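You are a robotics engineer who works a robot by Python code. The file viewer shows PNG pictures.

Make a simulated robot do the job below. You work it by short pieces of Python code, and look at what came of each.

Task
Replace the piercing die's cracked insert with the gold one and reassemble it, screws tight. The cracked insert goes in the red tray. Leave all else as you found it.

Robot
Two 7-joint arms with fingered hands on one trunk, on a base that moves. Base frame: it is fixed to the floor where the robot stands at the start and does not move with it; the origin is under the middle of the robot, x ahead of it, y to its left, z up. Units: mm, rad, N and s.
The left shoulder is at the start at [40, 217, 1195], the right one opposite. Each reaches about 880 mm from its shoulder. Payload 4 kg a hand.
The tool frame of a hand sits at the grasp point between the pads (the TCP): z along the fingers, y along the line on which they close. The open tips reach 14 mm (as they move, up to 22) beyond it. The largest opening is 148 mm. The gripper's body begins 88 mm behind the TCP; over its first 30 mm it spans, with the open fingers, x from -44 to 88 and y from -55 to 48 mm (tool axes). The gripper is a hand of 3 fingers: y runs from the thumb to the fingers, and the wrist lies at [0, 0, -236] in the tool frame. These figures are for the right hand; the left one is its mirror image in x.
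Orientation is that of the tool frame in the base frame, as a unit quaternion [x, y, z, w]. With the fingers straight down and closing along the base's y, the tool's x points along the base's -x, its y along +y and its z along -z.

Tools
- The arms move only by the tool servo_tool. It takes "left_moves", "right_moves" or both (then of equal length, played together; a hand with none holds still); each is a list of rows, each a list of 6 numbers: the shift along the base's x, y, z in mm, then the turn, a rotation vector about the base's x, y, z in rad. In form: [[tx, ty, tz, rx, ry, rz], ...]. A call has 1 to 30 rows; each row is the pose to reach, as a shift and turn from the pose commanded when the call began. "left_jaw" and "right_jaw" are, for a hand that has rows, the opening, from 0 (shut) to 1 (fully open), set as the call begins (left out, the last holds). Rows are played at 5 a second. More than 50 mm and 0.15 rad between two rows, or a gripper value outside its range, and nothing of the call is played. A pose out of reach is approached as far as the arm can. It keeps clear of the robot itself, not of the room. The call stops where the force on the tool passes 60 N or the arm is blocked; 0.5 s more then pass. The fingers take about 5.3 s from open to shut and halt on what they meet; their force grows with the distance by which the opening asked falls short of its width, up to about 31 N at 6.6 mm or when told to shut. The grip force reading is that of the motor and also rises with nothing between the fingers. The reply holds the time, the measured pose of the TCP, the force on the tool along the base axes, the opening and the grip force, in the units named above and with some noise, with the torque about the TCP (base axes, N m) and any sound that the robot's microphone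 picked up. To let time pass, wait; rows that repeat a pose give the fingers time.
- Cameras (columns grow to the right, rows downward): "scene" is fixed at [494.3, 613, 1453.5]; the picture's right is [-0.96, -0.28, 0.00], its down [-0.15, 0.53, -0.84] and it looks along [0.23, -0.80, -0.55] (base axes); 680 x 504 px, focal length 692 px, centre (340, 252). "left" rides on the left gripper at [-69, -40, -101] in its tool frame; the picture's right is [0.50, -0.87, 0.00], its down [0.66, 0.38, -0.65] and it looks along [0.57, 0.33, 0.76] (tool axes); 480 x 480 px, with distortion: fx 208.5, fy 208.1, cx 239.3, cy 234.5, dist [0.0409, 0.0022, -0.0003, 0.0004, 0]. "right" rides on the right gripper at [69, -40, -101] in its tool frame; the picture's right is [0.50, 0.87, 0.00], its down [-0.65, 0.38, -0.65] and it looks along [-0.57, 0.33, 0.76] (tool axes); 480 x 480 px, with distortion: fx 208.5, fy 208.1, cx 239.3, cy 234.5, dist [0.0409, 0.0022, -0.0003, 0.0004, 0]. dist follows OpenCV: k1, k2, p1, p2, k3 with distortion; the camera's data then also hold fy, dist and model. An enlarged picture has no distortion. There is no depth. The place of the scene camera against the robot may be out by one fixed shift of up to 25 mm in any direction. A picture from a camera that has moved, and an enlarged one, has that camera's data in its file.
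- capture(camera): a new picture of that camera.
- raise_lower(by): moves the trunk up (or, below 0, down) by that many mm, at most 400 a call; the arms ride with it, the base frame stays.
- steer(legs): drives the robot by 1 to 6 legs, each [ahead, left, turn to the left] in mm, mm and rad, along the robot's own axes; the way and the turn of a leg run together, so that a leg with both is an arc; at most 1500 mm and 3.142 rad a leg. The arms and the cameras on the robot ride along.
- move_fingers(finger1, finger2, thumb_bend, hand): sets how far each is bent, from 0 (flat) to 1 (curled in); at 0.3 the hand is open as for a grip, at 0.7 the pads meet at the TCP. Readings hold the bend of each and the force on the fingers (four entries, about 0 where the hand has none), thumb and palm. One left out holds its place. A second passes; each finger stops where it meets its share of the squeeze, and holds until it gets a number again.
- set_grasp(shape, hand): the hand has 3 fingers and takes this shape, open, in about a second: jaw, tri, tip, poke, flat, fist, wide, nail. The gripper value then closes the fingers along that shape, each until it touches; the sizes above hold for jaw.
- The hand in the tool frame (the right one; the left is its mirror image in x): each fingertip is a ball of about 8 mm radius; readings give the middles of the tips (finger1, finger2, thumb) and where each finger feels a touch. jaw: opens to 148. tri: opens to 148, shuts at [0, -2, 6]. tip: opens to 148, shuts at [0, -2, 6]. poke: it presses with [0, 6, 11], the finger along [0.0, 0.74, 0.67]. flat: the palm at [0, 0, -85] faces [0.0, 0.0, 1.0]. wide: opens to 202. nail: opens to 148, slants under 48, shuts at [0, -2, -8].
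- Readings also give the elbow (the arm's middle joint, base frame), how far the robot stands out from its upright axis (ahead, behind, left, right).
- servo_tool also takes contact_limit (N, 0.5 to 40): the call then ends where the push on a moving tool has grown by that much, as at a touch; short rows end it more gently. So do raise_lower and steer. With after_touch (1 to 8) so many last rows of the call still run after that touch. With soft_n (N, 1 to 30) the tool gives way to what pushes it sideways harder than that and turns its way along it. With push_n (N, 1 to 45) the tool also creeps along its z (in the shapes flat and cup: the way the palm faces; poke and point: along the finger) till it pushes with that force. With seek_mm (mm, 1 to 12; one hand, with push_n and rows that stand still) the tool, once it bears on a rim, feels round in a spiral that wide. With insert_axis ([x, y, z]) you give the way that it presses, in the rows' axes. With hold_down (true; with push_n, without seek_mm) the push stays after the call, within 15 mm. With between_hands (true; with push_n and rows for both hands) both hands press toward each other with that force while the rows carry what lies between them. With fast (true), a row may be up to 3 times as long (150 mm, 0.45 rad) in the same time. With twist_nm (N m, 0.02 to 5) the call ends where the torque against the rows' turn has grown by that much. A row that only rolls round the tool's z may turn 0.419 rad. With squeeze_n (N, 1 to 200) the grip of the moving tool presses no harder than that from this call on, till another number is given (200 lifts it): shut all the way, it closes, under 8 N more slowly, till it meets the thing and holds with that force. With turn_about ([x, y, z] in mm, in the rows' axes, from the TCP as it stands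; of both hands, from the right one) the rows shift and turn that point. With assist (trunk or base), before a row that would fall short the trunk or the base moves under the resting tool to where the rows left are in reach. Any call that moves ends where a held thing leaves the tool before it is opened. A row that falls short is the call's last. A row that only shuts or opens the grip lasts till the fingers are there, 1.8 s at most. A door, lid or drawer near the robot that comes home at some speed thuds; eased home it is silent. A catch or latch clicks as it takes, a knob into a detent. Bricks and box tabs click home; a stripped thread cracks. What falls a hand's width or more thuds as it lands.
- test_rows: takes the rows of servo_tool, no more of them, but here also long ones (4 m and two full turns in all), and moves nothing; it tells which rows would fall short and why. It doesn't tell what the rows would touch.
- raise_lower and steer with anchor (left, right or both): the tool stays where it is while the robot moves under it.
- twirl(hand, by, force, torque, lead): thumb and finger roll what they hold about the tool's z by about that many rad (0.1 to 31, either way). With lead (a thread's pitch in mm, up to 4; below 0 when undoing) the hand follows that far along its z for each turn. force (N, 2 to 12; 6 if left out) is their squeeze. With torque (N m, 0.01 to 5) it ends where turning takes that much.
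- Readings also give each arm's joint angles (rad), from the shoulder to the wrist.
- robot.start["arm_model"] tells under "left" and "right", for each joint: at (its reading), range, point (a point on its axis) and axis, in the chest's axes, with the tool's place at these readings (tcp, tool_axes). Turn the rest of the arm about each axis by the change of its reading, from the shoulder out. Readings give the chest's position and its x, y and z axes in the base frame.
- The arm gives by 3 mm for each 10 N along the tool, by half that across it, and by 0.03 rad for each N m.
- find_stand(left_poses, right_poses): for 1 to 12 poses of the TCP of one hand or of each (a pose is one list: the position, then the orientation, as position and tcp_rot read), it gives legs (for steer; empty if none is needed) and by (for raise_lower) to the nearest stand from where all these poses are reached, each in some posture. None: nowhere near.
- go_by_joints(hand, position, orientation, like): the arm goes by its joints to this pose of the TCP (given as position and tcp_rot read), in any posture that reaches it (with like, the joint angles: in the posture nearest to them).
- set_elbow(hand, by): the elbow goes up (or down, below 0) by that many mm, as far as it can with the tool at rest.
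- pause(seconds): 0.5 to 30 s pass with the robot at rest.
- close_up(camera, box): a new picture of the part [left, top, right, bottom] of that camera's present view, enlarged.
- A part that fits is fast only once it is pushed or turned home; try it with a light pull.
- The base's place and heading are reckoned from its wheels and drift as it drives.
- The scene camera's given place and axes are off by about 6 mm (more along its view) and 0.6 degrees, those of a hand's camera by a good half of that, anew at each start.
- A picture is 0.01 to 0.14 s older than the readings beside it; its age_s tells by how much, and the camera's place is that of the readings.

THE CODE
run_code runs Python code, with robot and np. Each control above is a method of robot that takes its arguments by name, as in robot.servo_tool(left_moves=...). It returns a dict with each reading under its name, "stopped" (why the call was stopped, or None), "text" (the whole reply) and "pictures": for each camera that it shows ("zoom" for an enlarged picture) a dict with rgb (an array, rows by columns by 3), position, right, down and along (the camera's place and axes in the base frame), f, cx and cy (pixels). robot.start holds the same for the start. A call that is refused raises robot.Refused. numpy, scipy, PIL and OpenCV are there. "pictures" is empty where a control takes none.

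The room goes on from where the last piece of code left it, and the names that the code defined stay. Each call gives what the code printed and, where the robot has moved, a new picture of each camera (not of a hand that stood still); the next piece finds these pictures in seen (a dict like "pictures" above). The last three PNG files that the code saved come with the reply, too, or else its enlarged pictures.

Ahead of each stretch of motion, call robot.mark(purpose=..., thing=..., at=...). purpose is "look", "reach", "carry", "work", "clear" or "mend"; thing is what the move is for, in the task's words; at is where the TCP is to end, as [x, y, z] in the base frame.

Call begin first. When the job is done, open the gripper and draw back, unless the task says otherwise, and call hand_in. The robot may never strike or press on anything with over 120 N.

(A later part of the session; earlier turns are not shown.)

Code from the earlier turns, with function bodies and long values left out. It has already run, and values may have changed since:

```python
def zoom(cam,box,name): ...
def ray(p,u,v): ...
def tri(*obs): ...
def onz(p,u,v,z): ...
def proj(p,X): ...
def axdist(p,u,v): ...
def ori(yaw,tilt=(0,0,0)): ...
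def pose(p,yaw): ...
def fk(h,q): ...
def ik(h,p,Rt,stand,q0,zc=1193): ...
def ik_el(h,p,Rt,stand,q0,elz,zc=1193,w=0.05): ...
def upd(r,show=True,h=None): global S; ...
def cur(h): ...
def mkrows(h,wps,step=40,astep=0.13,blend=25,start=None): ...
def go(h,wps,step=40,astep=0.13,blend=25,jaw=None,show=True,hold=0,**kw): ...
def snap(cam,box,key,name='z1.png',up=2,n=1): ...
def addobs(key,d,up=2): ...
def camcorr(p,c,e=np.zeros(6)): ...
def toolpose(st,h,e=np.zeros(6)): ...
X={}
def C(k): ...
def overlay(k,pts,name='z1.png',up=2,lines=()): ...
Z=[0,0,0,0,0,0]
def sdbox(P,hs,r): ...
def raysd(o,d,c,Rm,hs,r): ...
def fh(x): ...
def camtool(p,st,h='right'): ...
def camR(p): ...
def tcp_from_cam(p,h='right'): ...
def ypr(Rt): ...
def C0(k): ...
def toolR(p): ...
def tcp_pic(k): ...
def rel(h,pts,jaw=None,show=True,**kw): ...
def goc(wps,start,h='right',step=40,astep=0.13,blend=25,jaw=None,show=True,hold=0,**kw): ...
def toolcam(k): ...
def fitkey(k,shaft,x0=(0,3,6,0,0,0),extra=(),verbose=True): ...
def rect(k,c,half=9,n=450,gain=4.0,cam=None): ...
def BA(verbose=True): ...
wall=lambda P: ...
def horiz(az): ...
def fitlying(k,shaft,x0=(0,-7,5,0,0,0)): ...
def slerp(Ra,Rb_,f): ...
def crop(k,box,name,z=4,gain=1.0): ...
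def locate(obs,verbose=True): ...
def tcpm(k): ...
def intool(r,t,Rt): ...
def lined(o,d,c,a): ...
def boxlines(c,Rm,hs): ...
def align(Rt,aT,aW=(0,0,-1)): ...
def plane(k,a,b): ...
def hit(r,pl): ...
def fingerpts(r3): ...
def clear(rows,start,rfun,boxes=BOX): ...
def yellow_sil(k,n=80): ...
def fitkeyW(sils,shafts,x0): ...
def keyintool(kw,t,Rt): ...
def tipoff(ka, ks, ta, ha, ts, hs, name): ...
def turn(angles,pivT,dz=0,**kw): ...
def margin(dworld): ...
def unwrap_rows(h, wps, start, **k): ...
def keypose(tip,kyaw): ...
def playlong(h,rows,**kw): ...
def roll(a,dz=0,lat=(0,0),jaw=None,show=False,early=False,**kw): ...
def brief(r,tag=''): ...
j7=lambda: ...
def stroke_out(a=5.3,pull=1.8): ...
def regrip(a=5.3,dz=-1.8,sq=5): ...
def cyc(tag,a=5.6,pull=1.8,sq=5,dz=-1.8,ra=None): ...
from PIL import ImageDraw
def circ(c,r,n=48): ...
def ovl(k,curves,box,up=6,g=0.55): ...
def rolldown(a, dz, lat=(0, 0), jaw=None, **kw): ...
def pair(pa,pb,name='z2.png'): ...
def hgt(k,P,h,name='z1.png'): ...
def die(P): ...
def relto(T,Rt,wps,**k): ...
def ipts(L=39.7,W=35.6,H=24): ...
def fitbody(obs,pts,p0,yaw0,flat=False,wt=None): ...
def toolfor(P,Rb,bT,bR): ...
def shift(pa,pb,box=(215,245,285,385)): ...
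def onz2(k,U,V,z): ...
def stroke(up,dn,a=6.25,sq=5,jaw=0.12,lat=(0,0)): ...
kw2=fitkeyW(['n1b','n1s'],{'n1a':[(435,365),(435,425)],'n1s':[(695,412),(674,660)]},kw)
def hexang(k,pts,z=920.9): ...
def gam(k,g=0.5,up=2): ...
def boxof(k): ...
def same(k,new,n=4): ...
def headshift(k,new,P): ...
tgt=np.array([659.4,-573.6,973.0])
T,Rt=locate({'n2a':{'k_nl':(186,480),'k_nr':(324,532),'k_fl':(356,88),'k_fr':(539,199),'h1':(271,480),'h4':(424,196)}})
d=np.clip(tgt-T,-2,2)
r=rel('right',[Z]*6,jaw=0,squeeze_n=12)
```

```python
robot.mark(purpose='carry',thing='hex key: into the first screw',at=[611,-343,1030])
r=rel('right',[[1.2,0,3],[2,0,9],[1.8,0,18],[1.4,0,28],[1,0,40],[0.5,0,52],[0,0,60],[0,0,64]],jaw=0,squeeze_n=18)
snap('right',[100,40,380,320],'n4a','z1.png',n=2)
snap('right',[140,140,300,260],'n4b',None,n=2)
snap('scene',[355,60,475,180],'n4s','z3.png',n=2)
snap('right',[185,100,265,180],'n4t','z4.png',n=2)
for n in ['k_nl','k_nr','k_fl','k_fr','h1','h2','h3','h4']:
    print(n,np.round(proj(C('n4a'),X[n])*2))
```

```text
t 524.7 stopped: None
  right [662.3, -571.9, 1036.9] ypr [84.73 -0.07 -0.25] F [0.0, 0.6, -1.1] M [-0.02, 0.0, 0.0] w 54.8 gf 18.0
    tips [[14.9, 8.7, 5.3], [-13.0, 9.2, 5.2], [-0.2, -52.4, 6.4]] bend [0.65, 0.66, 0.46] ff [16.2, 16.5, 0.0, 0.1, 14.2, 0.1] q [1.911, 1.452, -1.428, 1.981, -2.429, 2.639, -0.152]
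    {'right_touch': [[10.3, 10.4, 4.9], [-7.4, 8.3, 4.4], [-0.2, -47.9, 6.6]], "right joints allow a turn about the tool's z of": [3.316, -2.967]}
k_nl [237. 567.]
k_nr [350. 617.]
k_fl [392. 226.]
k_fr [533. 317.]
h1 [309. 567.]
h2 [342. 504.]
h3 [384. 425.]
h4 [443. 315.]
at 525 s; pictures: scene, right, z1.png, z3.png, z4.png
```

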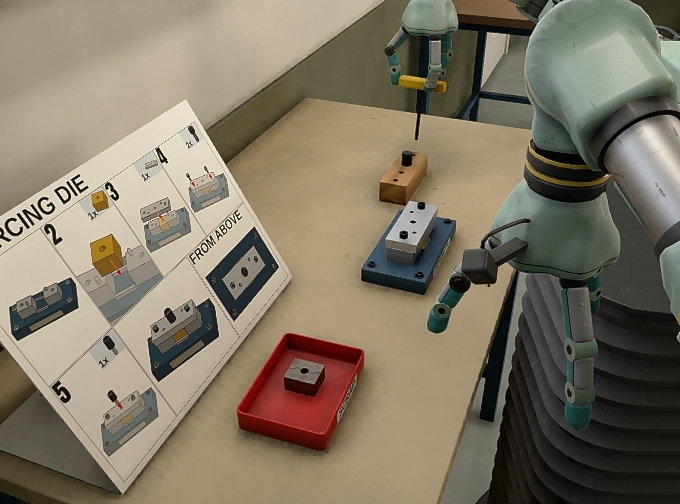

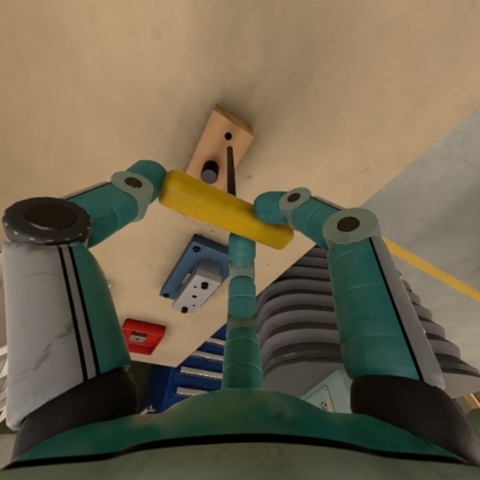

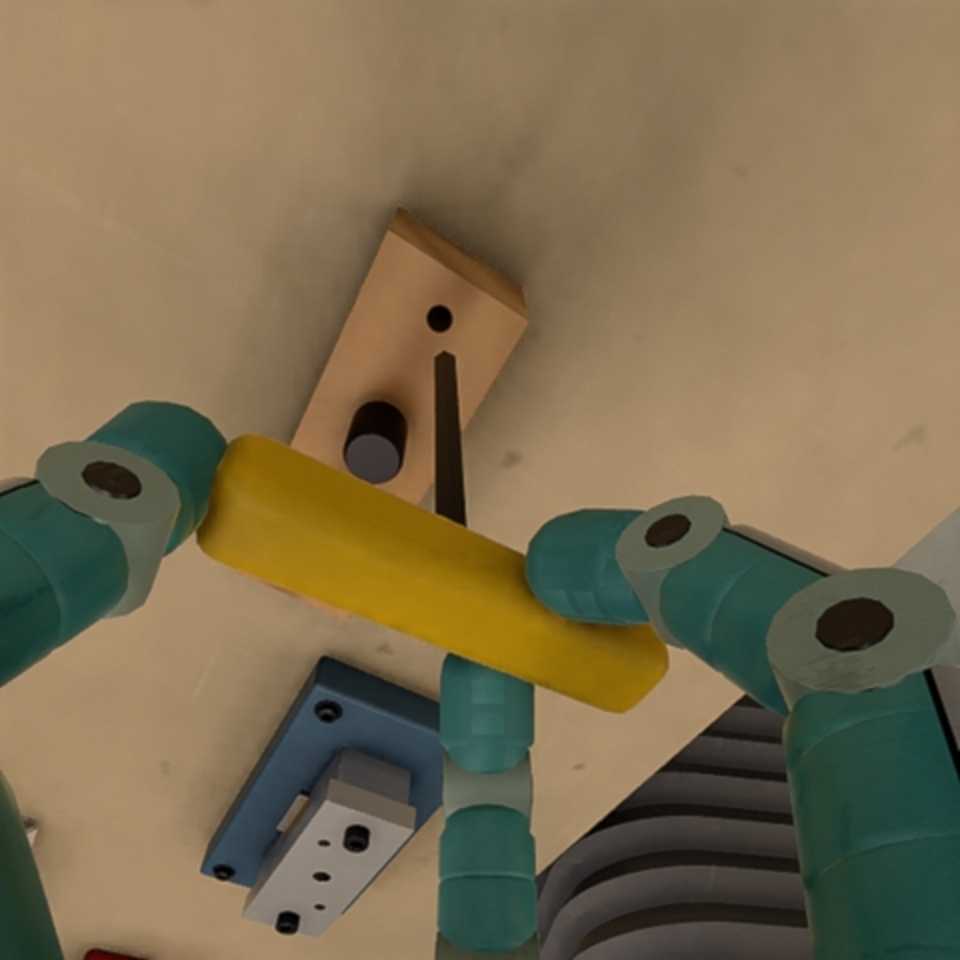

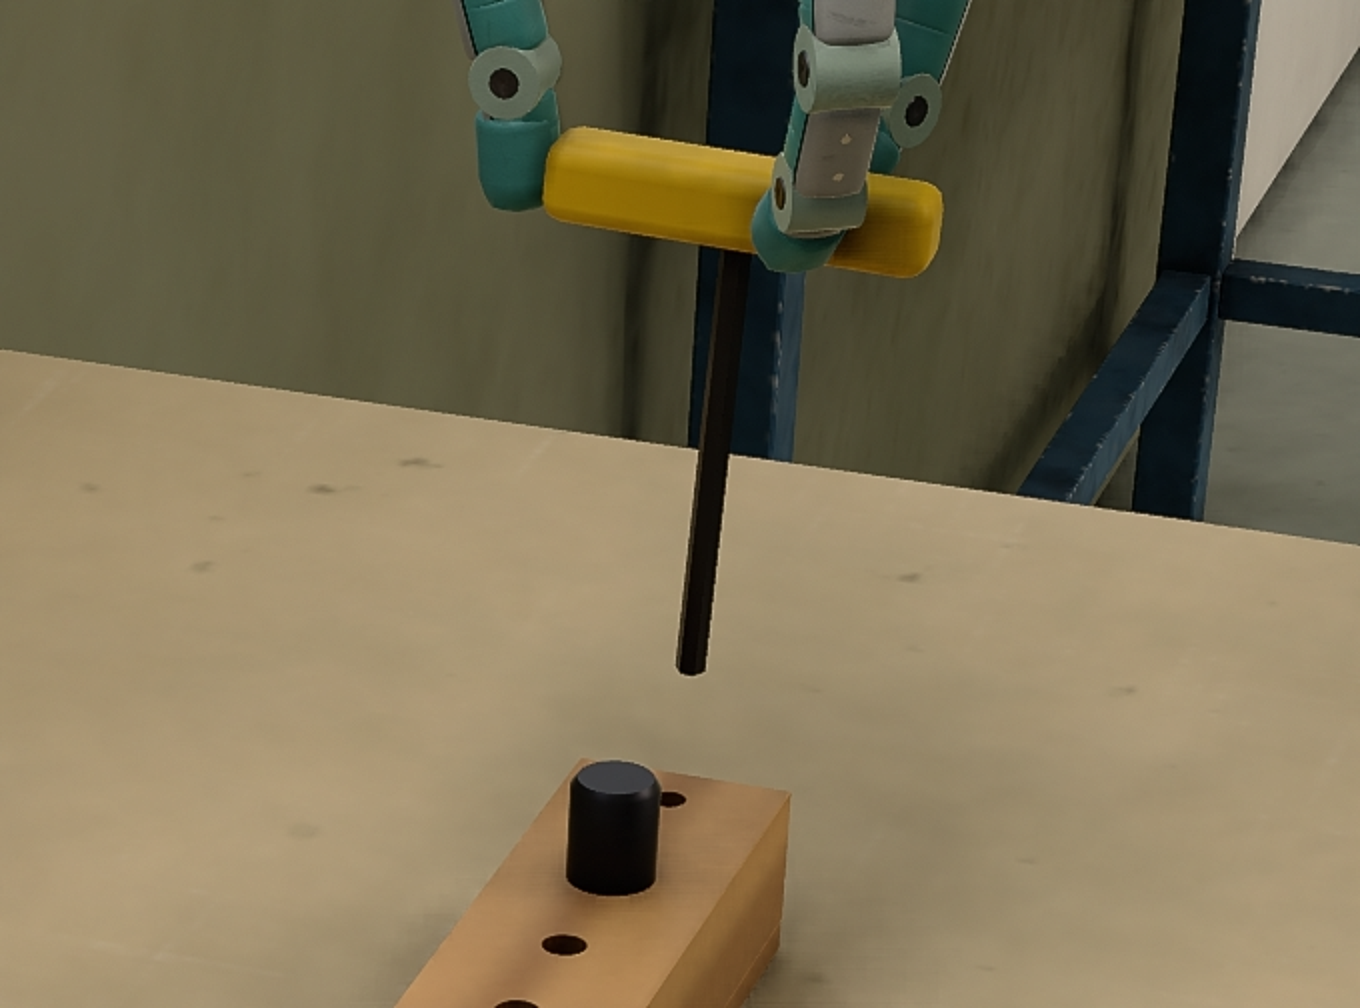

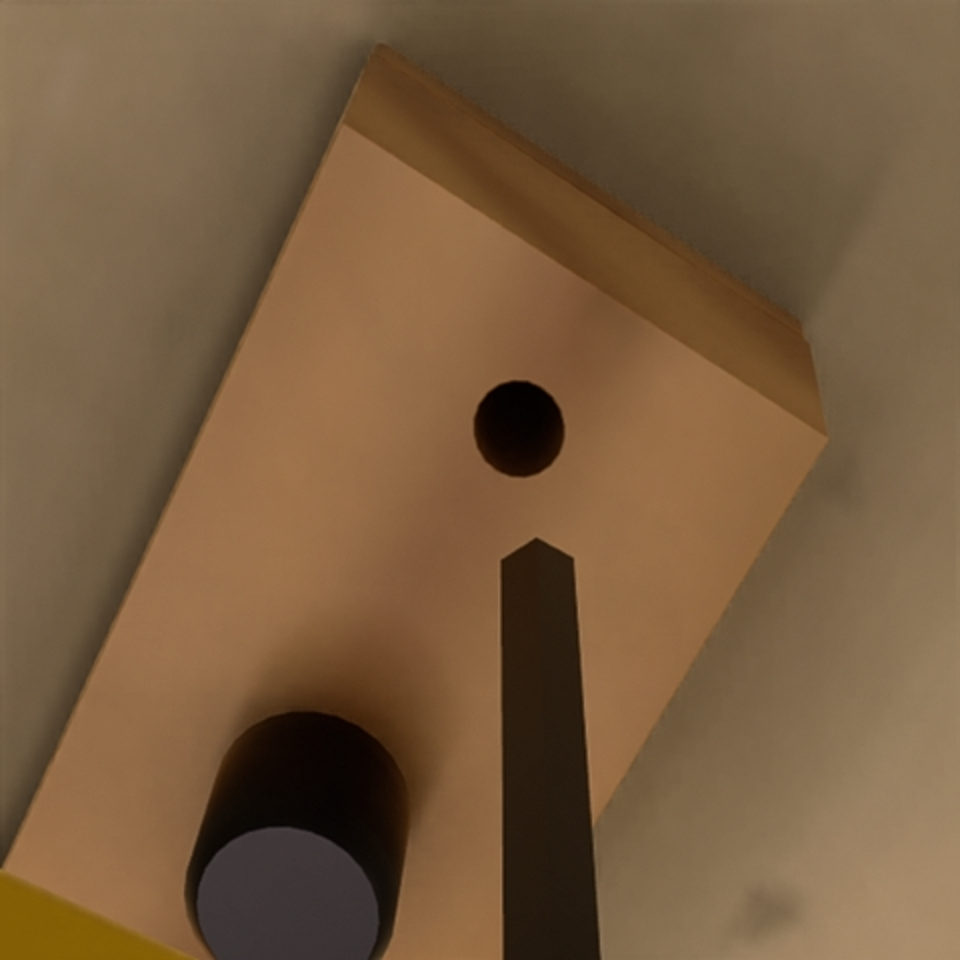

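```python
X['sA']=np.array(X['sA']);print(X['sA'],X['sB'])
T,Rt=locate({'n4t':{'k_fl':(343,123),'k_fr':(828,437),'h4':(519,428)},'n4a':{'ph':(322,877),'dB':(324,843),'dA':(320,907)}})
print(T,ypr(Rt))
kw=fitkeyW(['n4b','n4s'],{'n4t':[(539,580),(552,958)],'n4a':[(451,515)],'n4s':[(735,260),(691,668)]},[666,-574,1032,-6,-2,0])
cT,aT,RkT=keyintool(kw,T,Rt);print(cT,aT,RkT.as_euler('zyx',degrees=True))
tipT=cT+109.5*aT;print(tipT)
print(tri([(C('n4t'),539/2,580/2),(C('n4s'),691/2,668/2)]) if True else '',T+Rt.apply(tipT))
```

```text
[ 629.97 -244.92  921.38] [ 619.78 -338.52  921.37]
loc e [-0.61 -1.23 -0.53 -0.06  0.01 -0.08] max res 0.8
[ 660.07 -573.24 1037.86] [84.74 -0.07 -0.21]
key [ 666.63 -574.63 1032.54   -3.1    -1.01    3.09] rms 0.77
[ 0.76 -6.65  5.33] [-0.06 -0.01  1.  ] [  92.1     3.38 -179.37]
[ -5.69  -7.87 114.63]
Traceback (most recent call last):
  File "code189", line 7, in <module>
    print(tri([(C('n4t'),539/2,580/2),(C('n4s'),691/2,668/2)]) if True else '',T+Rt.apply(tipT))
          ~~~^^^^^^^^^^^^^^^^^^^^^^^^^^^^^^^^^^^^^^^^^^^^^^^^^
  File "code4", line 12, in tri
    A=np.zeros((3,3));b=np.zeros(3);rs=[ray(*o) for o in obs]
                                        ~~~^^^^
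TypeError: ray() missing 1 required positional argument: 'v'
at 525 s; pictures: none, as the robot has not moved
```

```python
print(tri((C('n4t'),539/2,580/2),(C('n4s'),691/2,668/2)))
sh={'n4t':[(539,580),(552,958)],'n4a':[(451,515)],'n4s':[(735,260),(691,668)]}
for sl in (['n4b'],['n4a'],['n4s']):
    k_=fitkeyW(sl,sh,[666,-574,1032,-6,-2,0]);c_,a_,R_=keyintool(k_,T,Rt);print(sl,c_,c_+109.5*a_)
im=gam('n4b',1,2);d=ImageDraw.Draw(im)
for q in yellow_sil('n4b',40): d.ellipse([2*q[0]-3,2*q[1]-3,2*q[0]+3,2*q[1]+3],fill='red')
im.save('z1.png')
im=gam('n4s',1,2);d=ImageDraw.Draw(im)
for q in yellow_sil('n4s',40): d.ellipse([2*q[0]-3,2*q[1]-3,2*q[0]+3,2*q[1]+3],fill='red')
im.crop((400,0,1100,400)).save('z3.png')
```

```text
(array([ 671.14, -574.54,  923.9 ]), [0.0, 0.0])
key [ 666.11 -574.41 1032.42   -4.48   -2.65   -0.06] rms 0.29
['n4b'] [ 0.59 -6.11  5.45] [ -0.16 -10.99 114.84]
key [ 666.1  -574.22 1032.03   -4.35   -2.66   -0.17] rms 0.28
['n4a'] [ 0.4  -6.09  5.84] [ -0.14 -11.01 115.23]
key [ 667.4  -577.69 1031.96    4.13   -1.84    2.19] rms 0.66
['n4s'] [ 3.74 -7.7   5.93] [ -1.13 -10.65 115.28]
at 525 s; pictures: z1.png, z3.png
```

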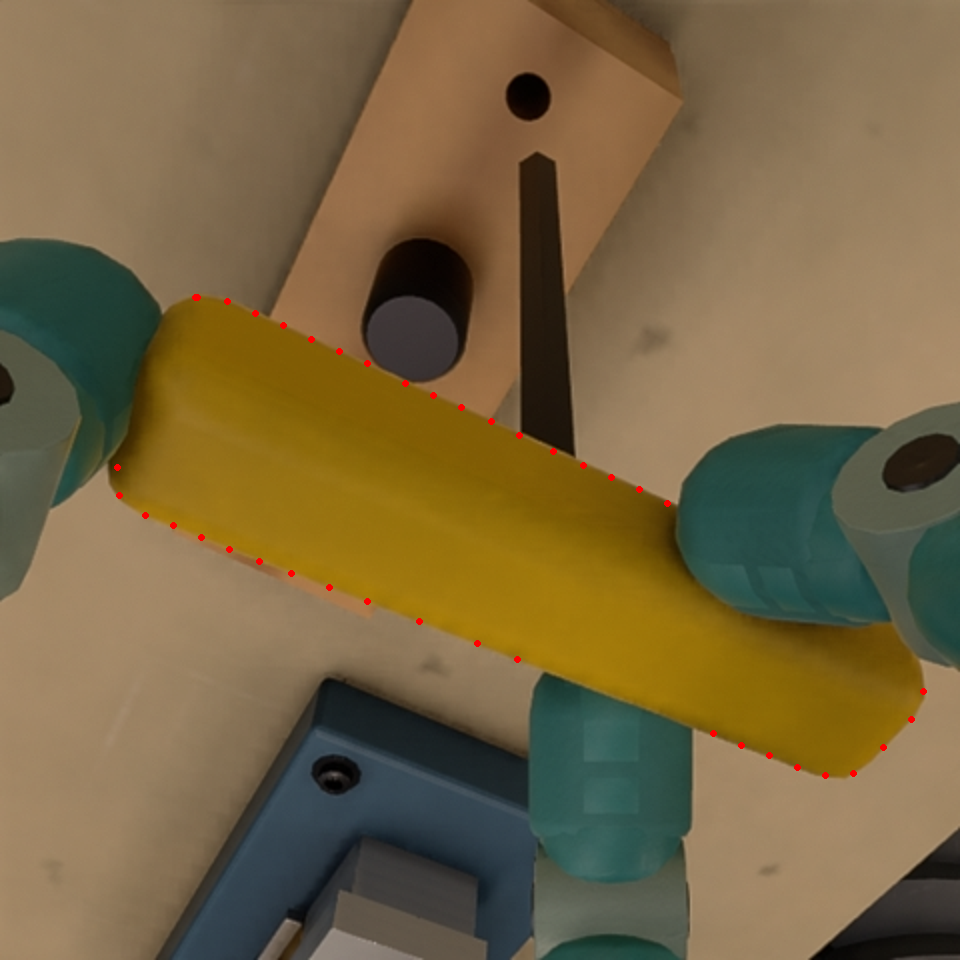

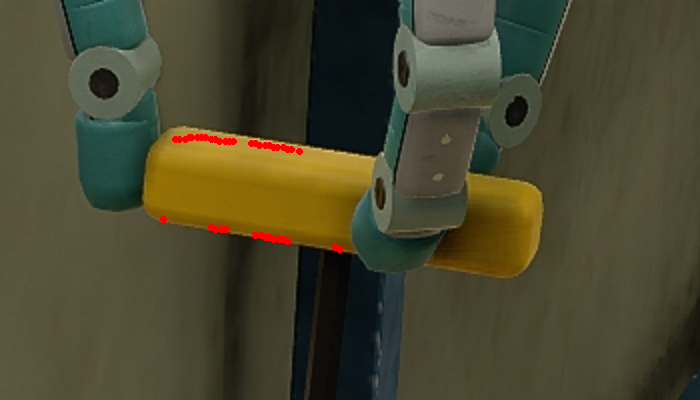

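```python
kw=fitkeyW(['n4b'],sh,[666,-574,1032,-6,-2,0]);cT,aT,RkT=keyintool(kw,T,Rt)
tipT=Rt.inv().apply(np.array([671.14,-574.54,923.9])-T);print(tipT)
sB=np.array(X['sB']);sA=np.array(X['sA'])
wps=[keypose([668,-560,942],2),keypose(sB+[0,0,20],29),keypose(sB+[0,0,4],29)]
rows=mkrows('right',wps,28,0.12,14,start=(T,Rt));print(len(rows))
t=robot.test_rows(right_moves=rows)['text'];print(t);assert t.startswith('every')
r=rel('right',rows)
snap('right',[200,115,260,175],'n5t','z1.png',n=2)
snap('scene',[402,186,442,216],'n5s','z3.png',n=2)
print(proj(C('n5t'),sB)*2,proj(C('n5s'),sB)*2)
```

```text
key [ 666.11 -574.41 1032.42   -4.48   -2.65   -0.06] rms 0.29
[ -0.13 -10.97 113.98]
11
every row is in reach
right fingertips at the last pose, as now bent (base frame): [[615.0, -357.0, 1035.0], [601.0, -332.0, 1035.0], [662.0, -314.0, 1031.0]]
t 528.0 stopped: None
  right [614.7, -339.1, 1039.7] ypr [117.87   2.28  -1.57] F [0.2, -0.9, 0.1] M [-0.03, -0.01, 0.0] w 52.6 gf 17.8
    tips [[14.8, 11.0, 6.0], [-13.2, 11.7, 6.0], [0.5, -50.6, 5.1]] bend [0.65, 0.65, 0.46] ff [17.6, 17.9, 0.0, 0.1, 11.1, 0.0] q [1.798, 0.878, -1.295, 2.199, -2.025, 2.367, 0.305]
    {'right_touch': [[10.1, 11.8, 6.1], [-7.7, 10.7, 6.7], [-0.4, -45.8, 6.6]], "right joints allow a turn about the tool's z of": [2.967, -3.316]}
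[476.94 483.91] [661.42 589.04]
at 528 s; pictures: scene, right, z1.png, z3.png
```

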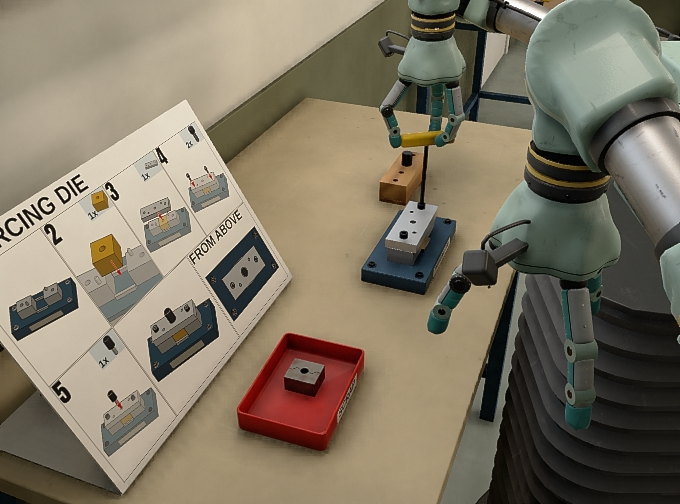

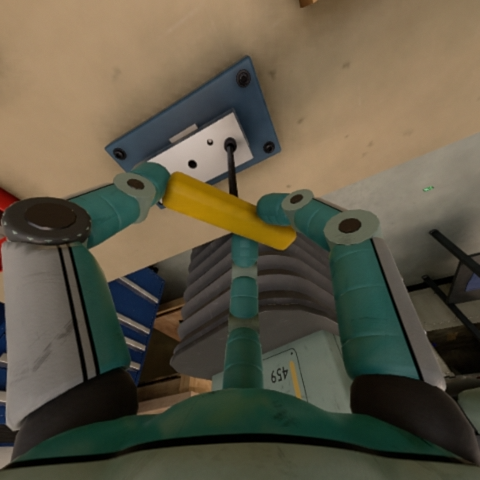

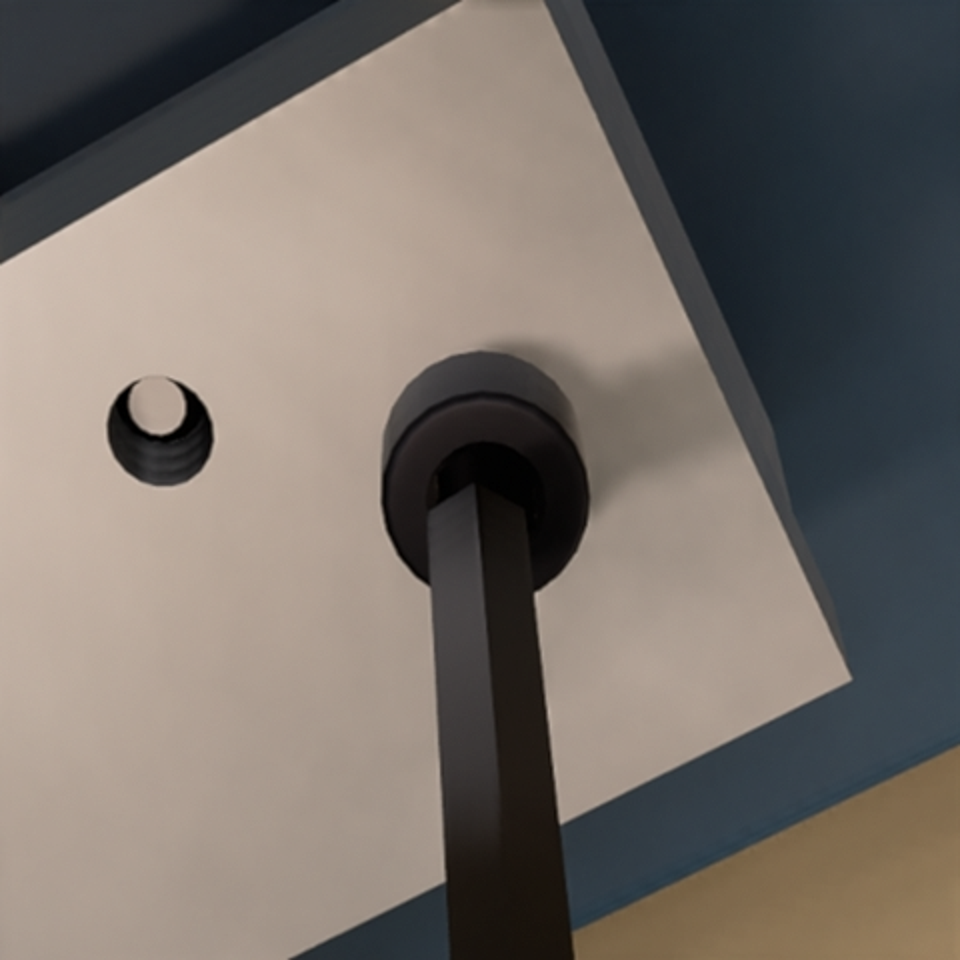

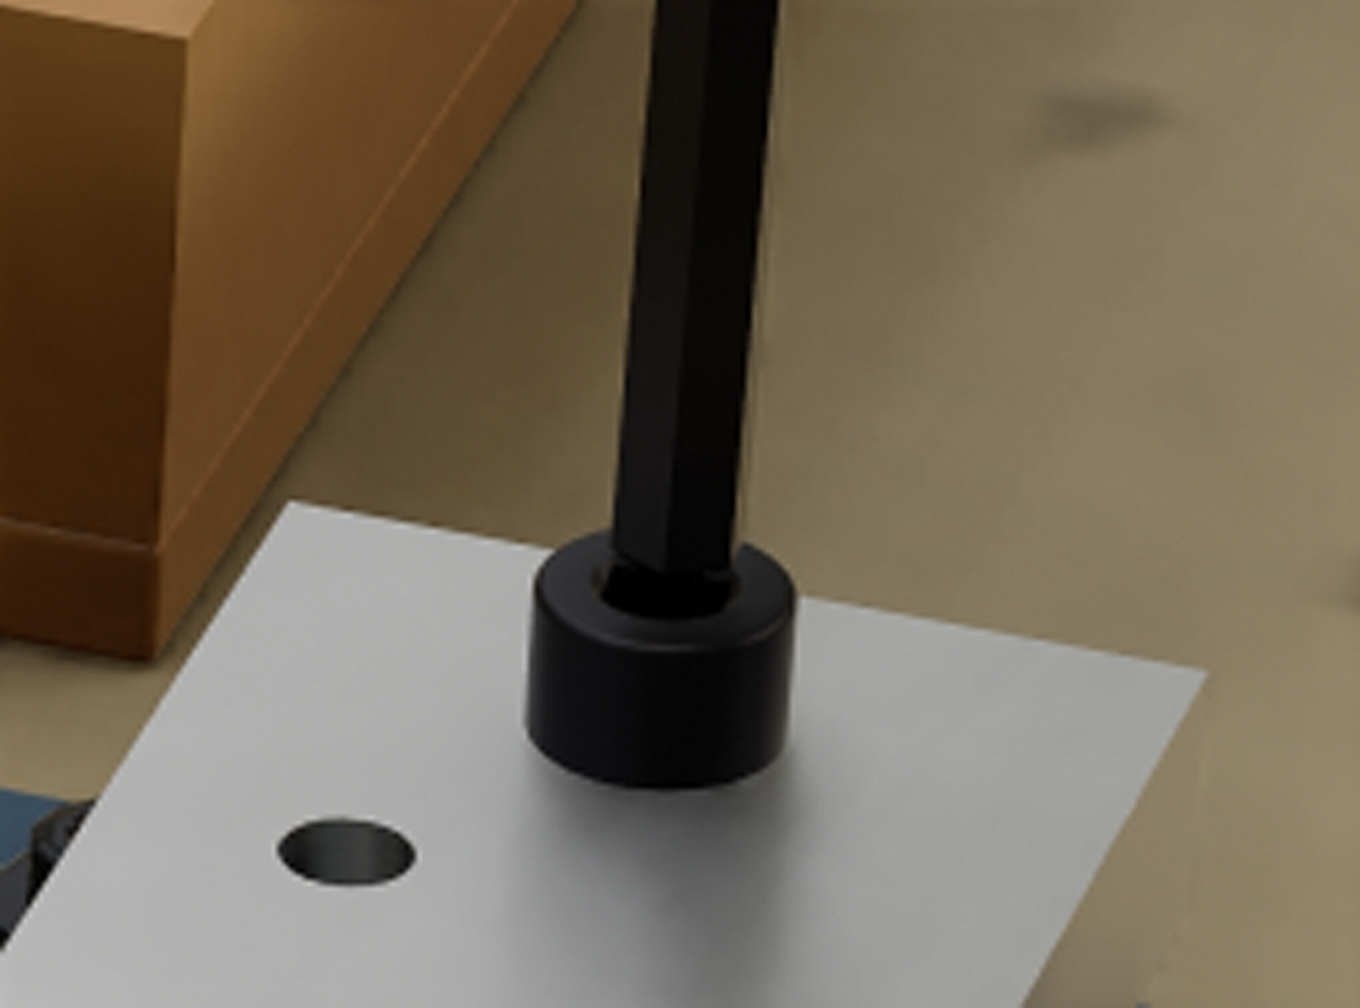

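```python
d=tipoff('n5t','n5s',(478,540),(486,500),(674,543),(666,585),'sB')
hexang('n5t',[(427,512),(475,482),(526,510)],925)
```

```text
offset [ 0.58 -1.26 -3.22] res px [ 2.88  2.42 -3.07  0.61]
[28.  28.5] [3.5  3.56] corner angle 28.2
at 528 s; pictures: none, as the robot has not moved
```

```python
r=rel('right',[[0.35,-0.7,-1.0],[0.58,-1.2,-1.8]],show=False);brief(r)
snap('right',[200,115,260,175],'n6t',None,n=3);gam('n6t',0.6).save('z1.png')
snap('scene',[402,186,442,216],'n6s',None,n=3);gam('n6s',0.5).save('z3.png')
```

```text
t 528.8 [617.1, -339.2, 1038.4] j7 0.302 F [1.1, 0.0, -1.0] Mz 0.02 w 52.4 ff [17.3, 17.7, 0.0, 0.0, 10.9, 0.0] [[10.0, 11.1, 5.4], [-8.6, 11.3, 5.4], [0.4, -45.5, 5.9]] None  []
at 529 s; pictures: scene, z1.png, z3.png
```

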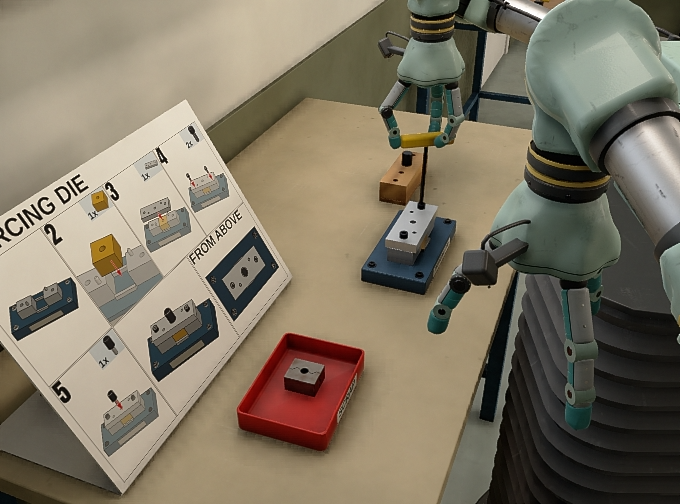

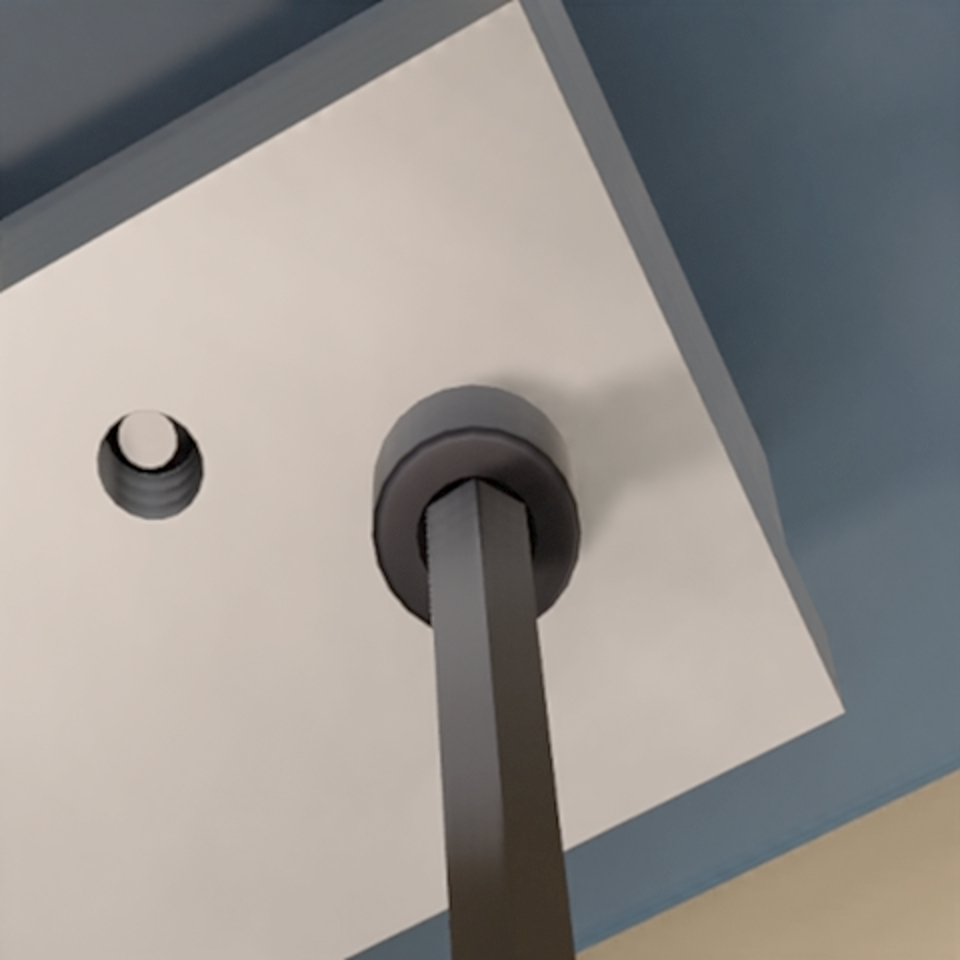

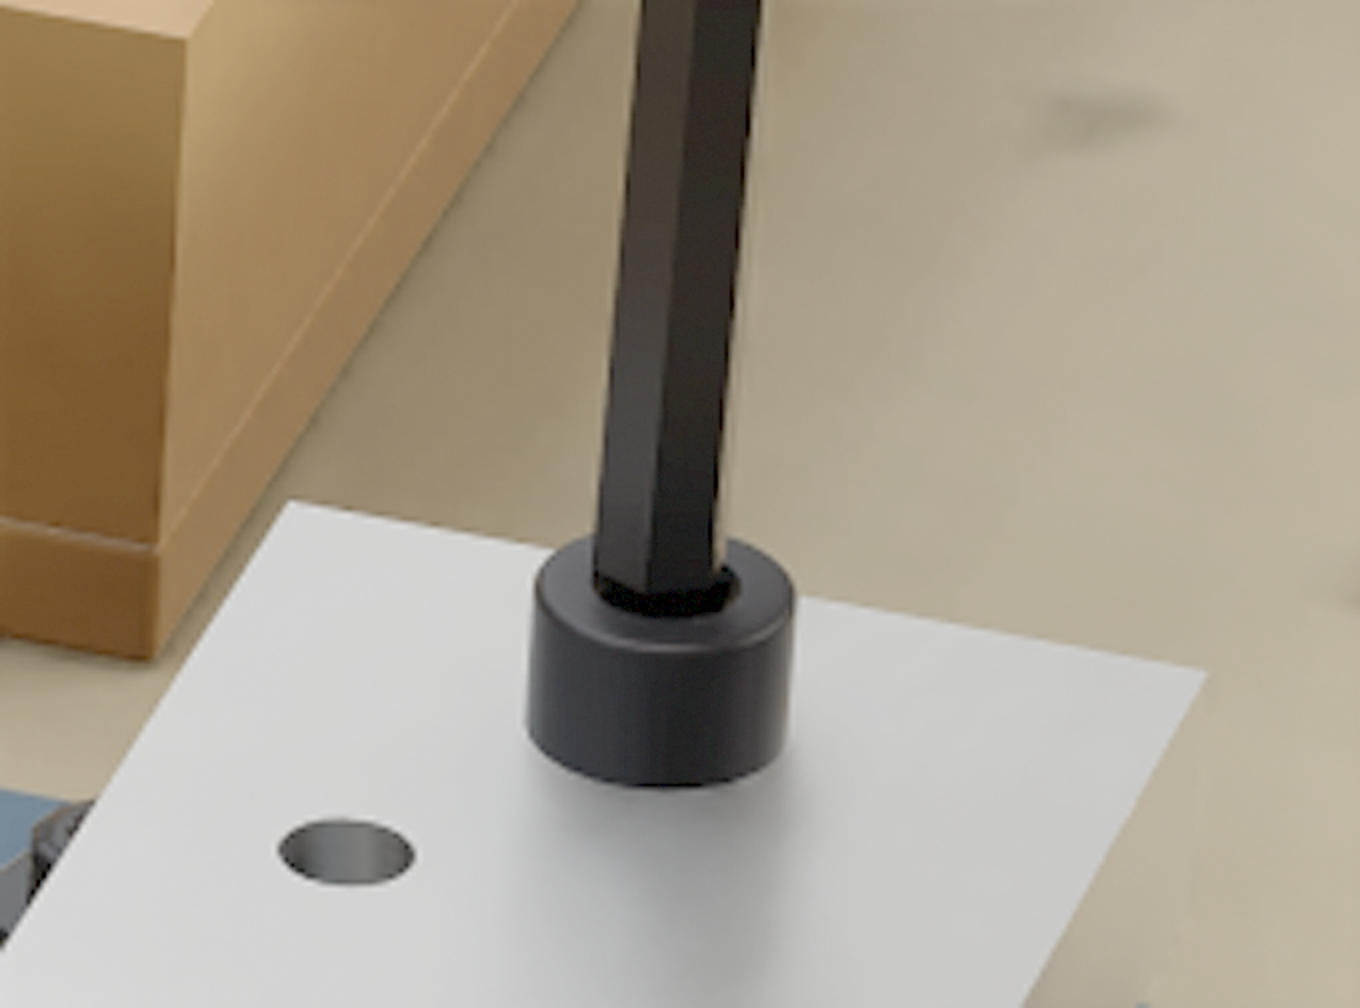

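```python
d=tipoff('n6t','n6s',(478,536),(476.5,535),(657,568),(666,585),'sB')
dx,dy=np.clip(d[:2],-.6,.6)
r=rel('right',[[dx,dy,z] for z in (-0.3,-0.8,-1.5,-2.3,-3.2,-4.2,-5.2,-6.0,-6.6)],contact_limit=4,show=False);brief(r)
snap('right',[200,115,260,175],'n7t',None,n=3);gam('n7t',0.6).save('z1.png')
snap('scene',[402,186,442,216],'n7s',None,n=3);gam('n7s',0.5).save('z3.png')
```

```text
offset [-0.38  0.14 -0.88] res px [ 2.83  2.39 -3.    0.62]
 t 530.5 [616.8, -339.5, 1038.0] j7 0.304 F [0.0, -0.5, 0.4] Mz -0.02 w 52.3 ff [17.8, 18.0, 0.1, 0.0, 9.8, 0.0] [[9.7, 11.8, 6.4], [-7.8, 11.9, 6.1], [0.6, -46.2, 6.1]] stopped in row 6 (right hand): the force on the tool changed by as much as was asked; the commanded pose now lies on the row's line, as far along as the tool got  []
at 530 s; pictures: scene, z1.png, z3.png
```

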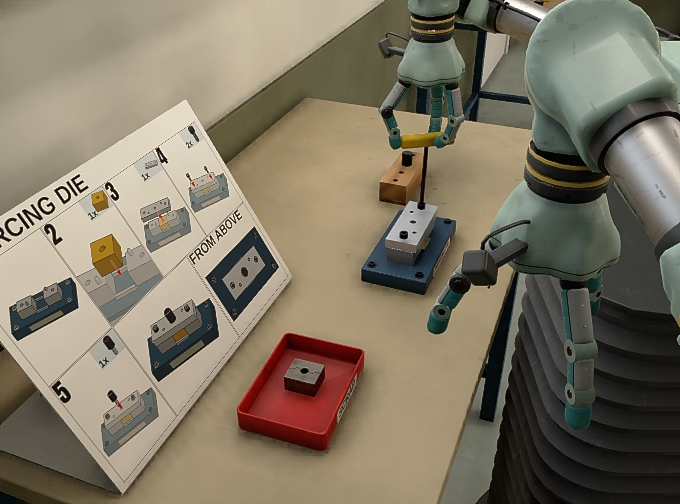

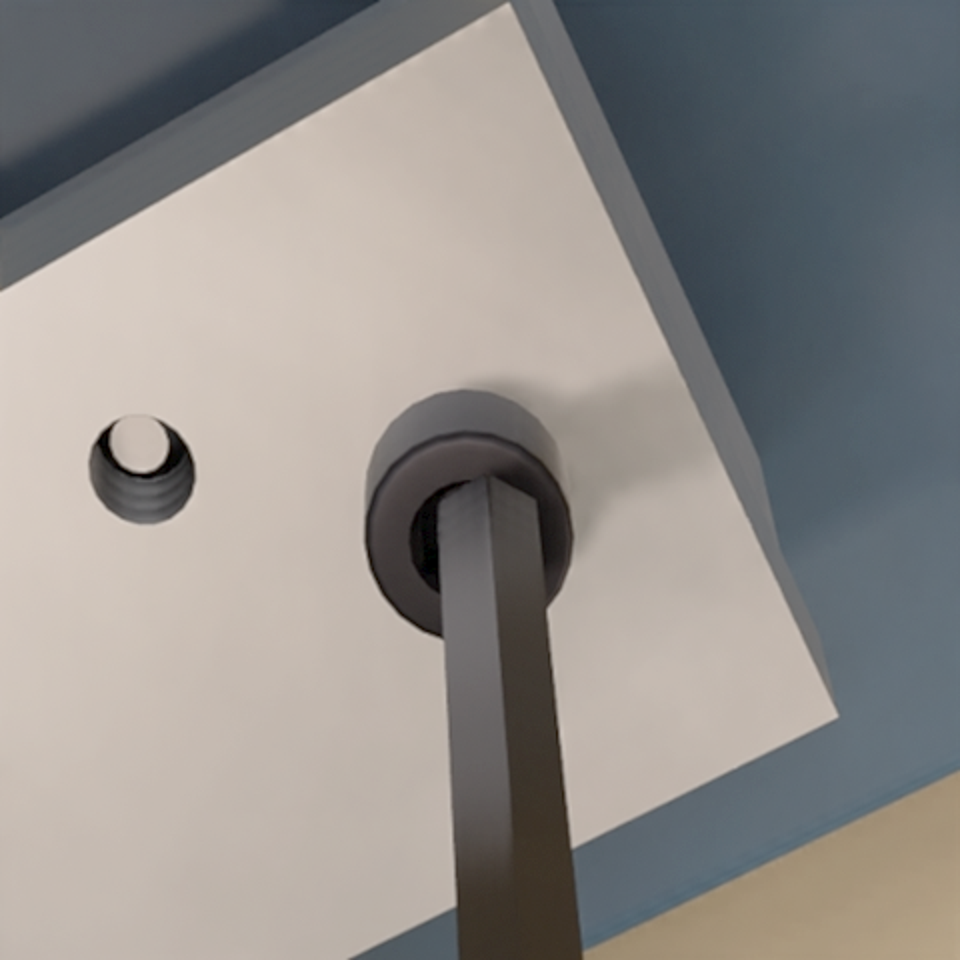

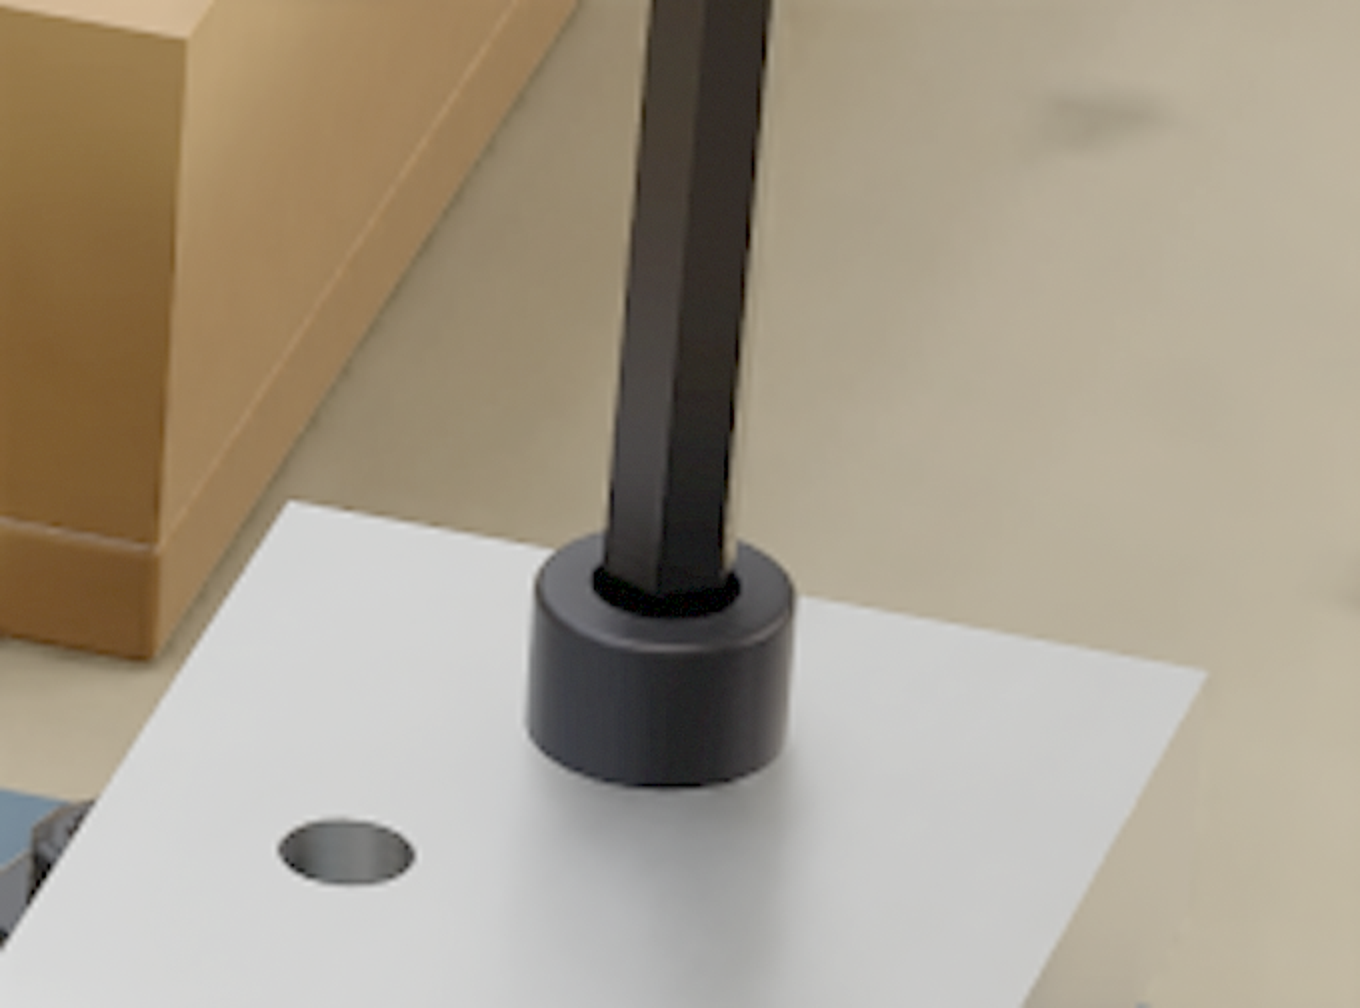

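```python
d=tipoff('n7t','n7s',(488,530),(469,539),(667,570),(666,585),'sB')
r=rel('right',[[0,0.2,0.9],[d[0],d[1],1.0]],show=False);brief(r)
snap('right',[200,115,260,175],'n8t',None,n=3);gam('n8t',0.6).save('z1.png')
snap('scene',[402,186,442,216],'n8s',None,n=3);gam('n8s',0.5).save('z3.png')
```

```text
offset [-0.05  1.28 -0.18] res px [ 2.46  2.07 -2.61  0.53]
 t 531.1 [615.0, -339.0, 1037.5] j7 0.307 F [-0.1, -0.3, -0.9] Mz 0.04 w 52.3 ff [17.6, 17.7, 0.0, 0.0, 9.9, 0.0] [[10.5, 12.5, 6.4], [-7.6, 11.8, 5.3], [0.0, -46.6, 5.8]] None  []
at 531 s; pictures: scene, z1.png, z3.png
```

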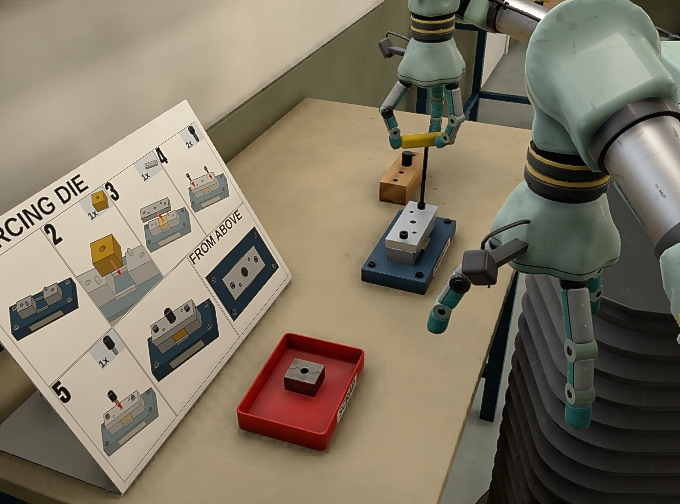

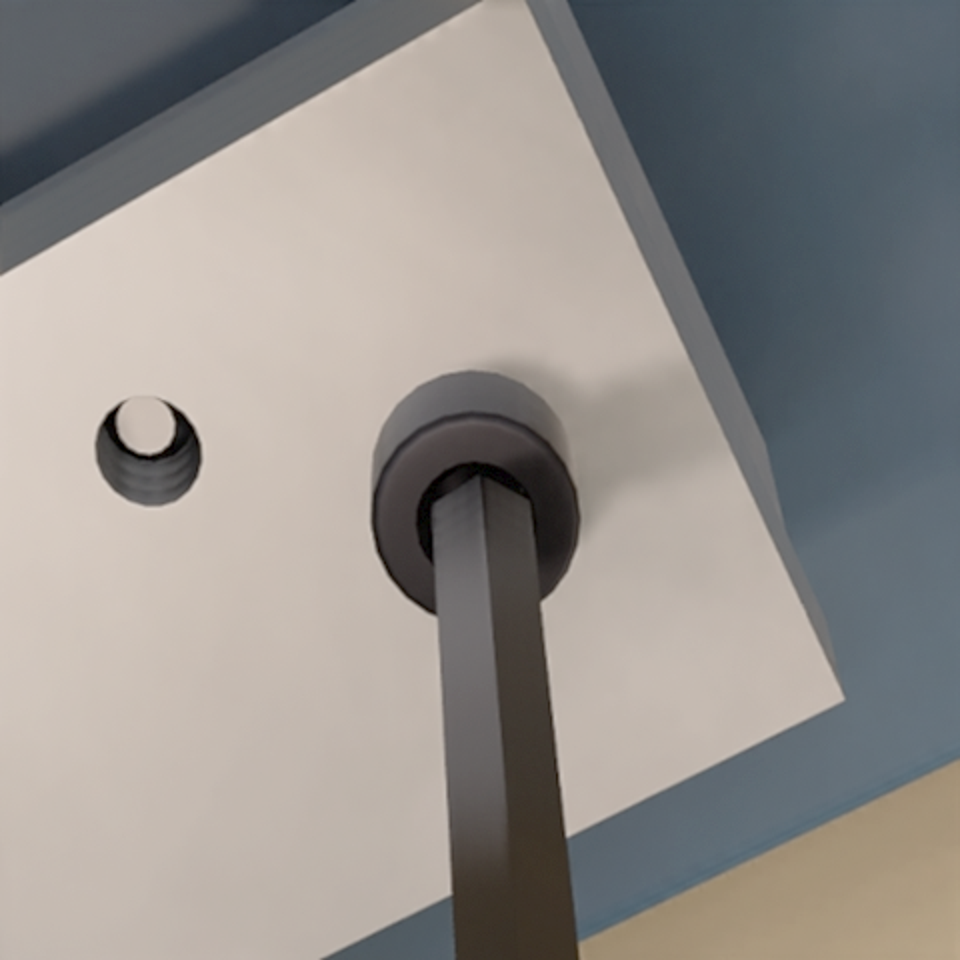

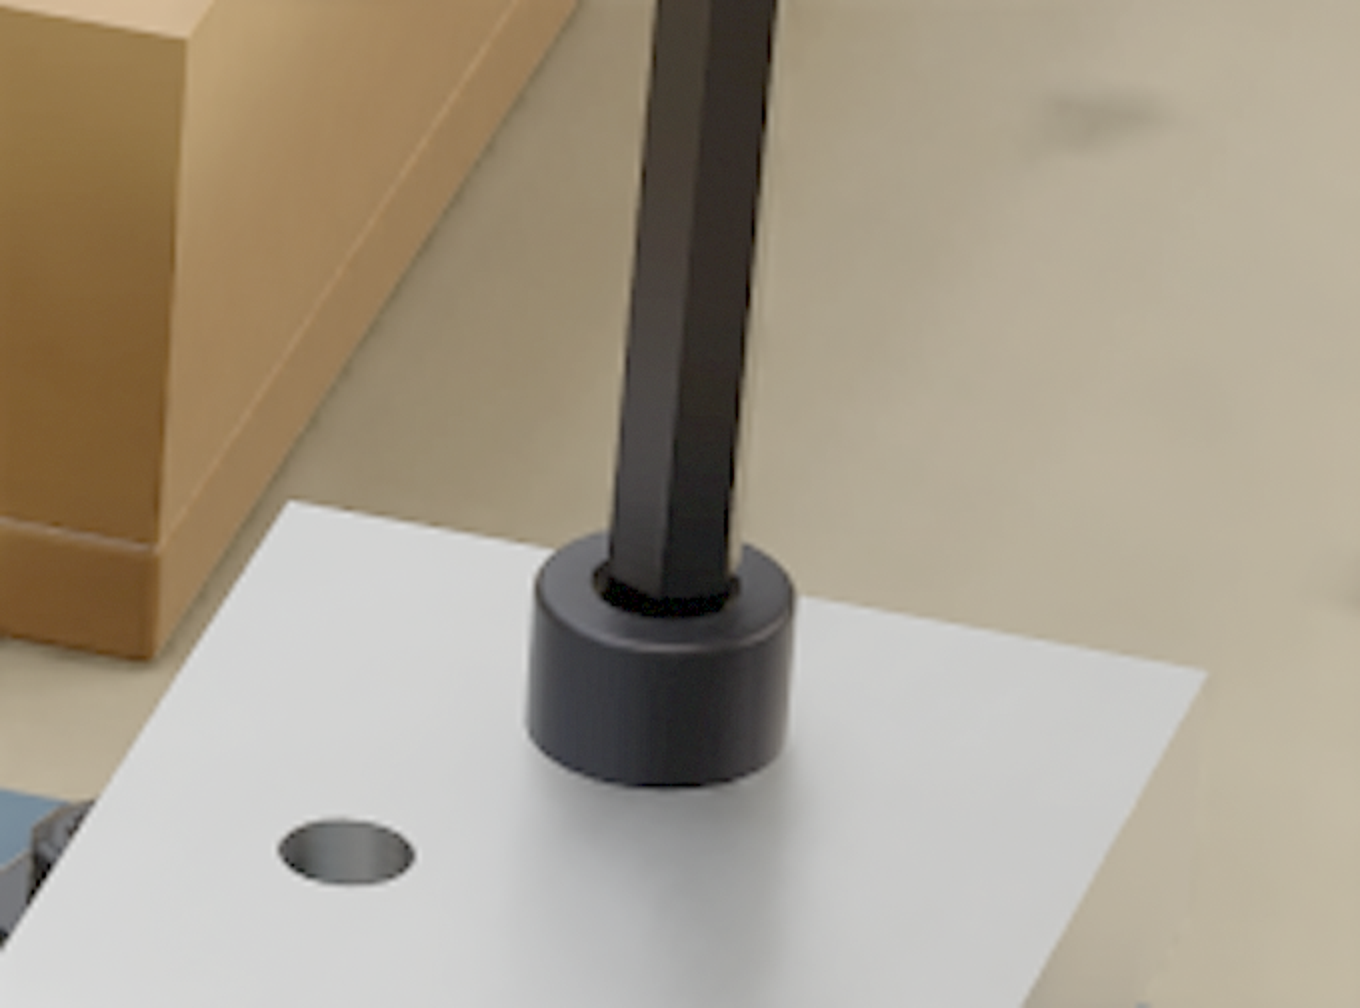

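```python
d=tipoff('n8t','n8s',(481,529),(475.5,521),(675,571),(666,585),'sB')
dx,dy=d[0],d[1]+0.35
r=rel('right',[[dx,dy,z] for z in (0,-0.3,-0.8,-1.5,-2.3,-3.2,-4.2,-5.2,-6.0,-6.6)],contact_limit=4,show=False);brief(r)
snap('right',[200,115,260,175],'n9t',None,n=3);gam('n9t',0.6).save('z1.png')
snap('scene',[402,186,442,216],'n9s',None,n=3);gam('n9s',0.5).save('z3.png')
```

```text
offset [ 0.37  0.16 -0.77] res px [-0.1  -0.09  0.11 -0.02]
 t 533.3 [616.5, -337.6, 1032.3] j7 0.316 F [0.3, -0.5, 2.4] Mz 0.0 w 52.2 ff [18.1, 18.1, 0.0, 0.0, 9.6, 0.0] [[9.0, 11.2, 5.8], [-8.8, 11.9, 6.0], [-0.3, -46.7, 5.9]] None  []
at 533 s; pictures: scene, right, z1.png, z3.png
```

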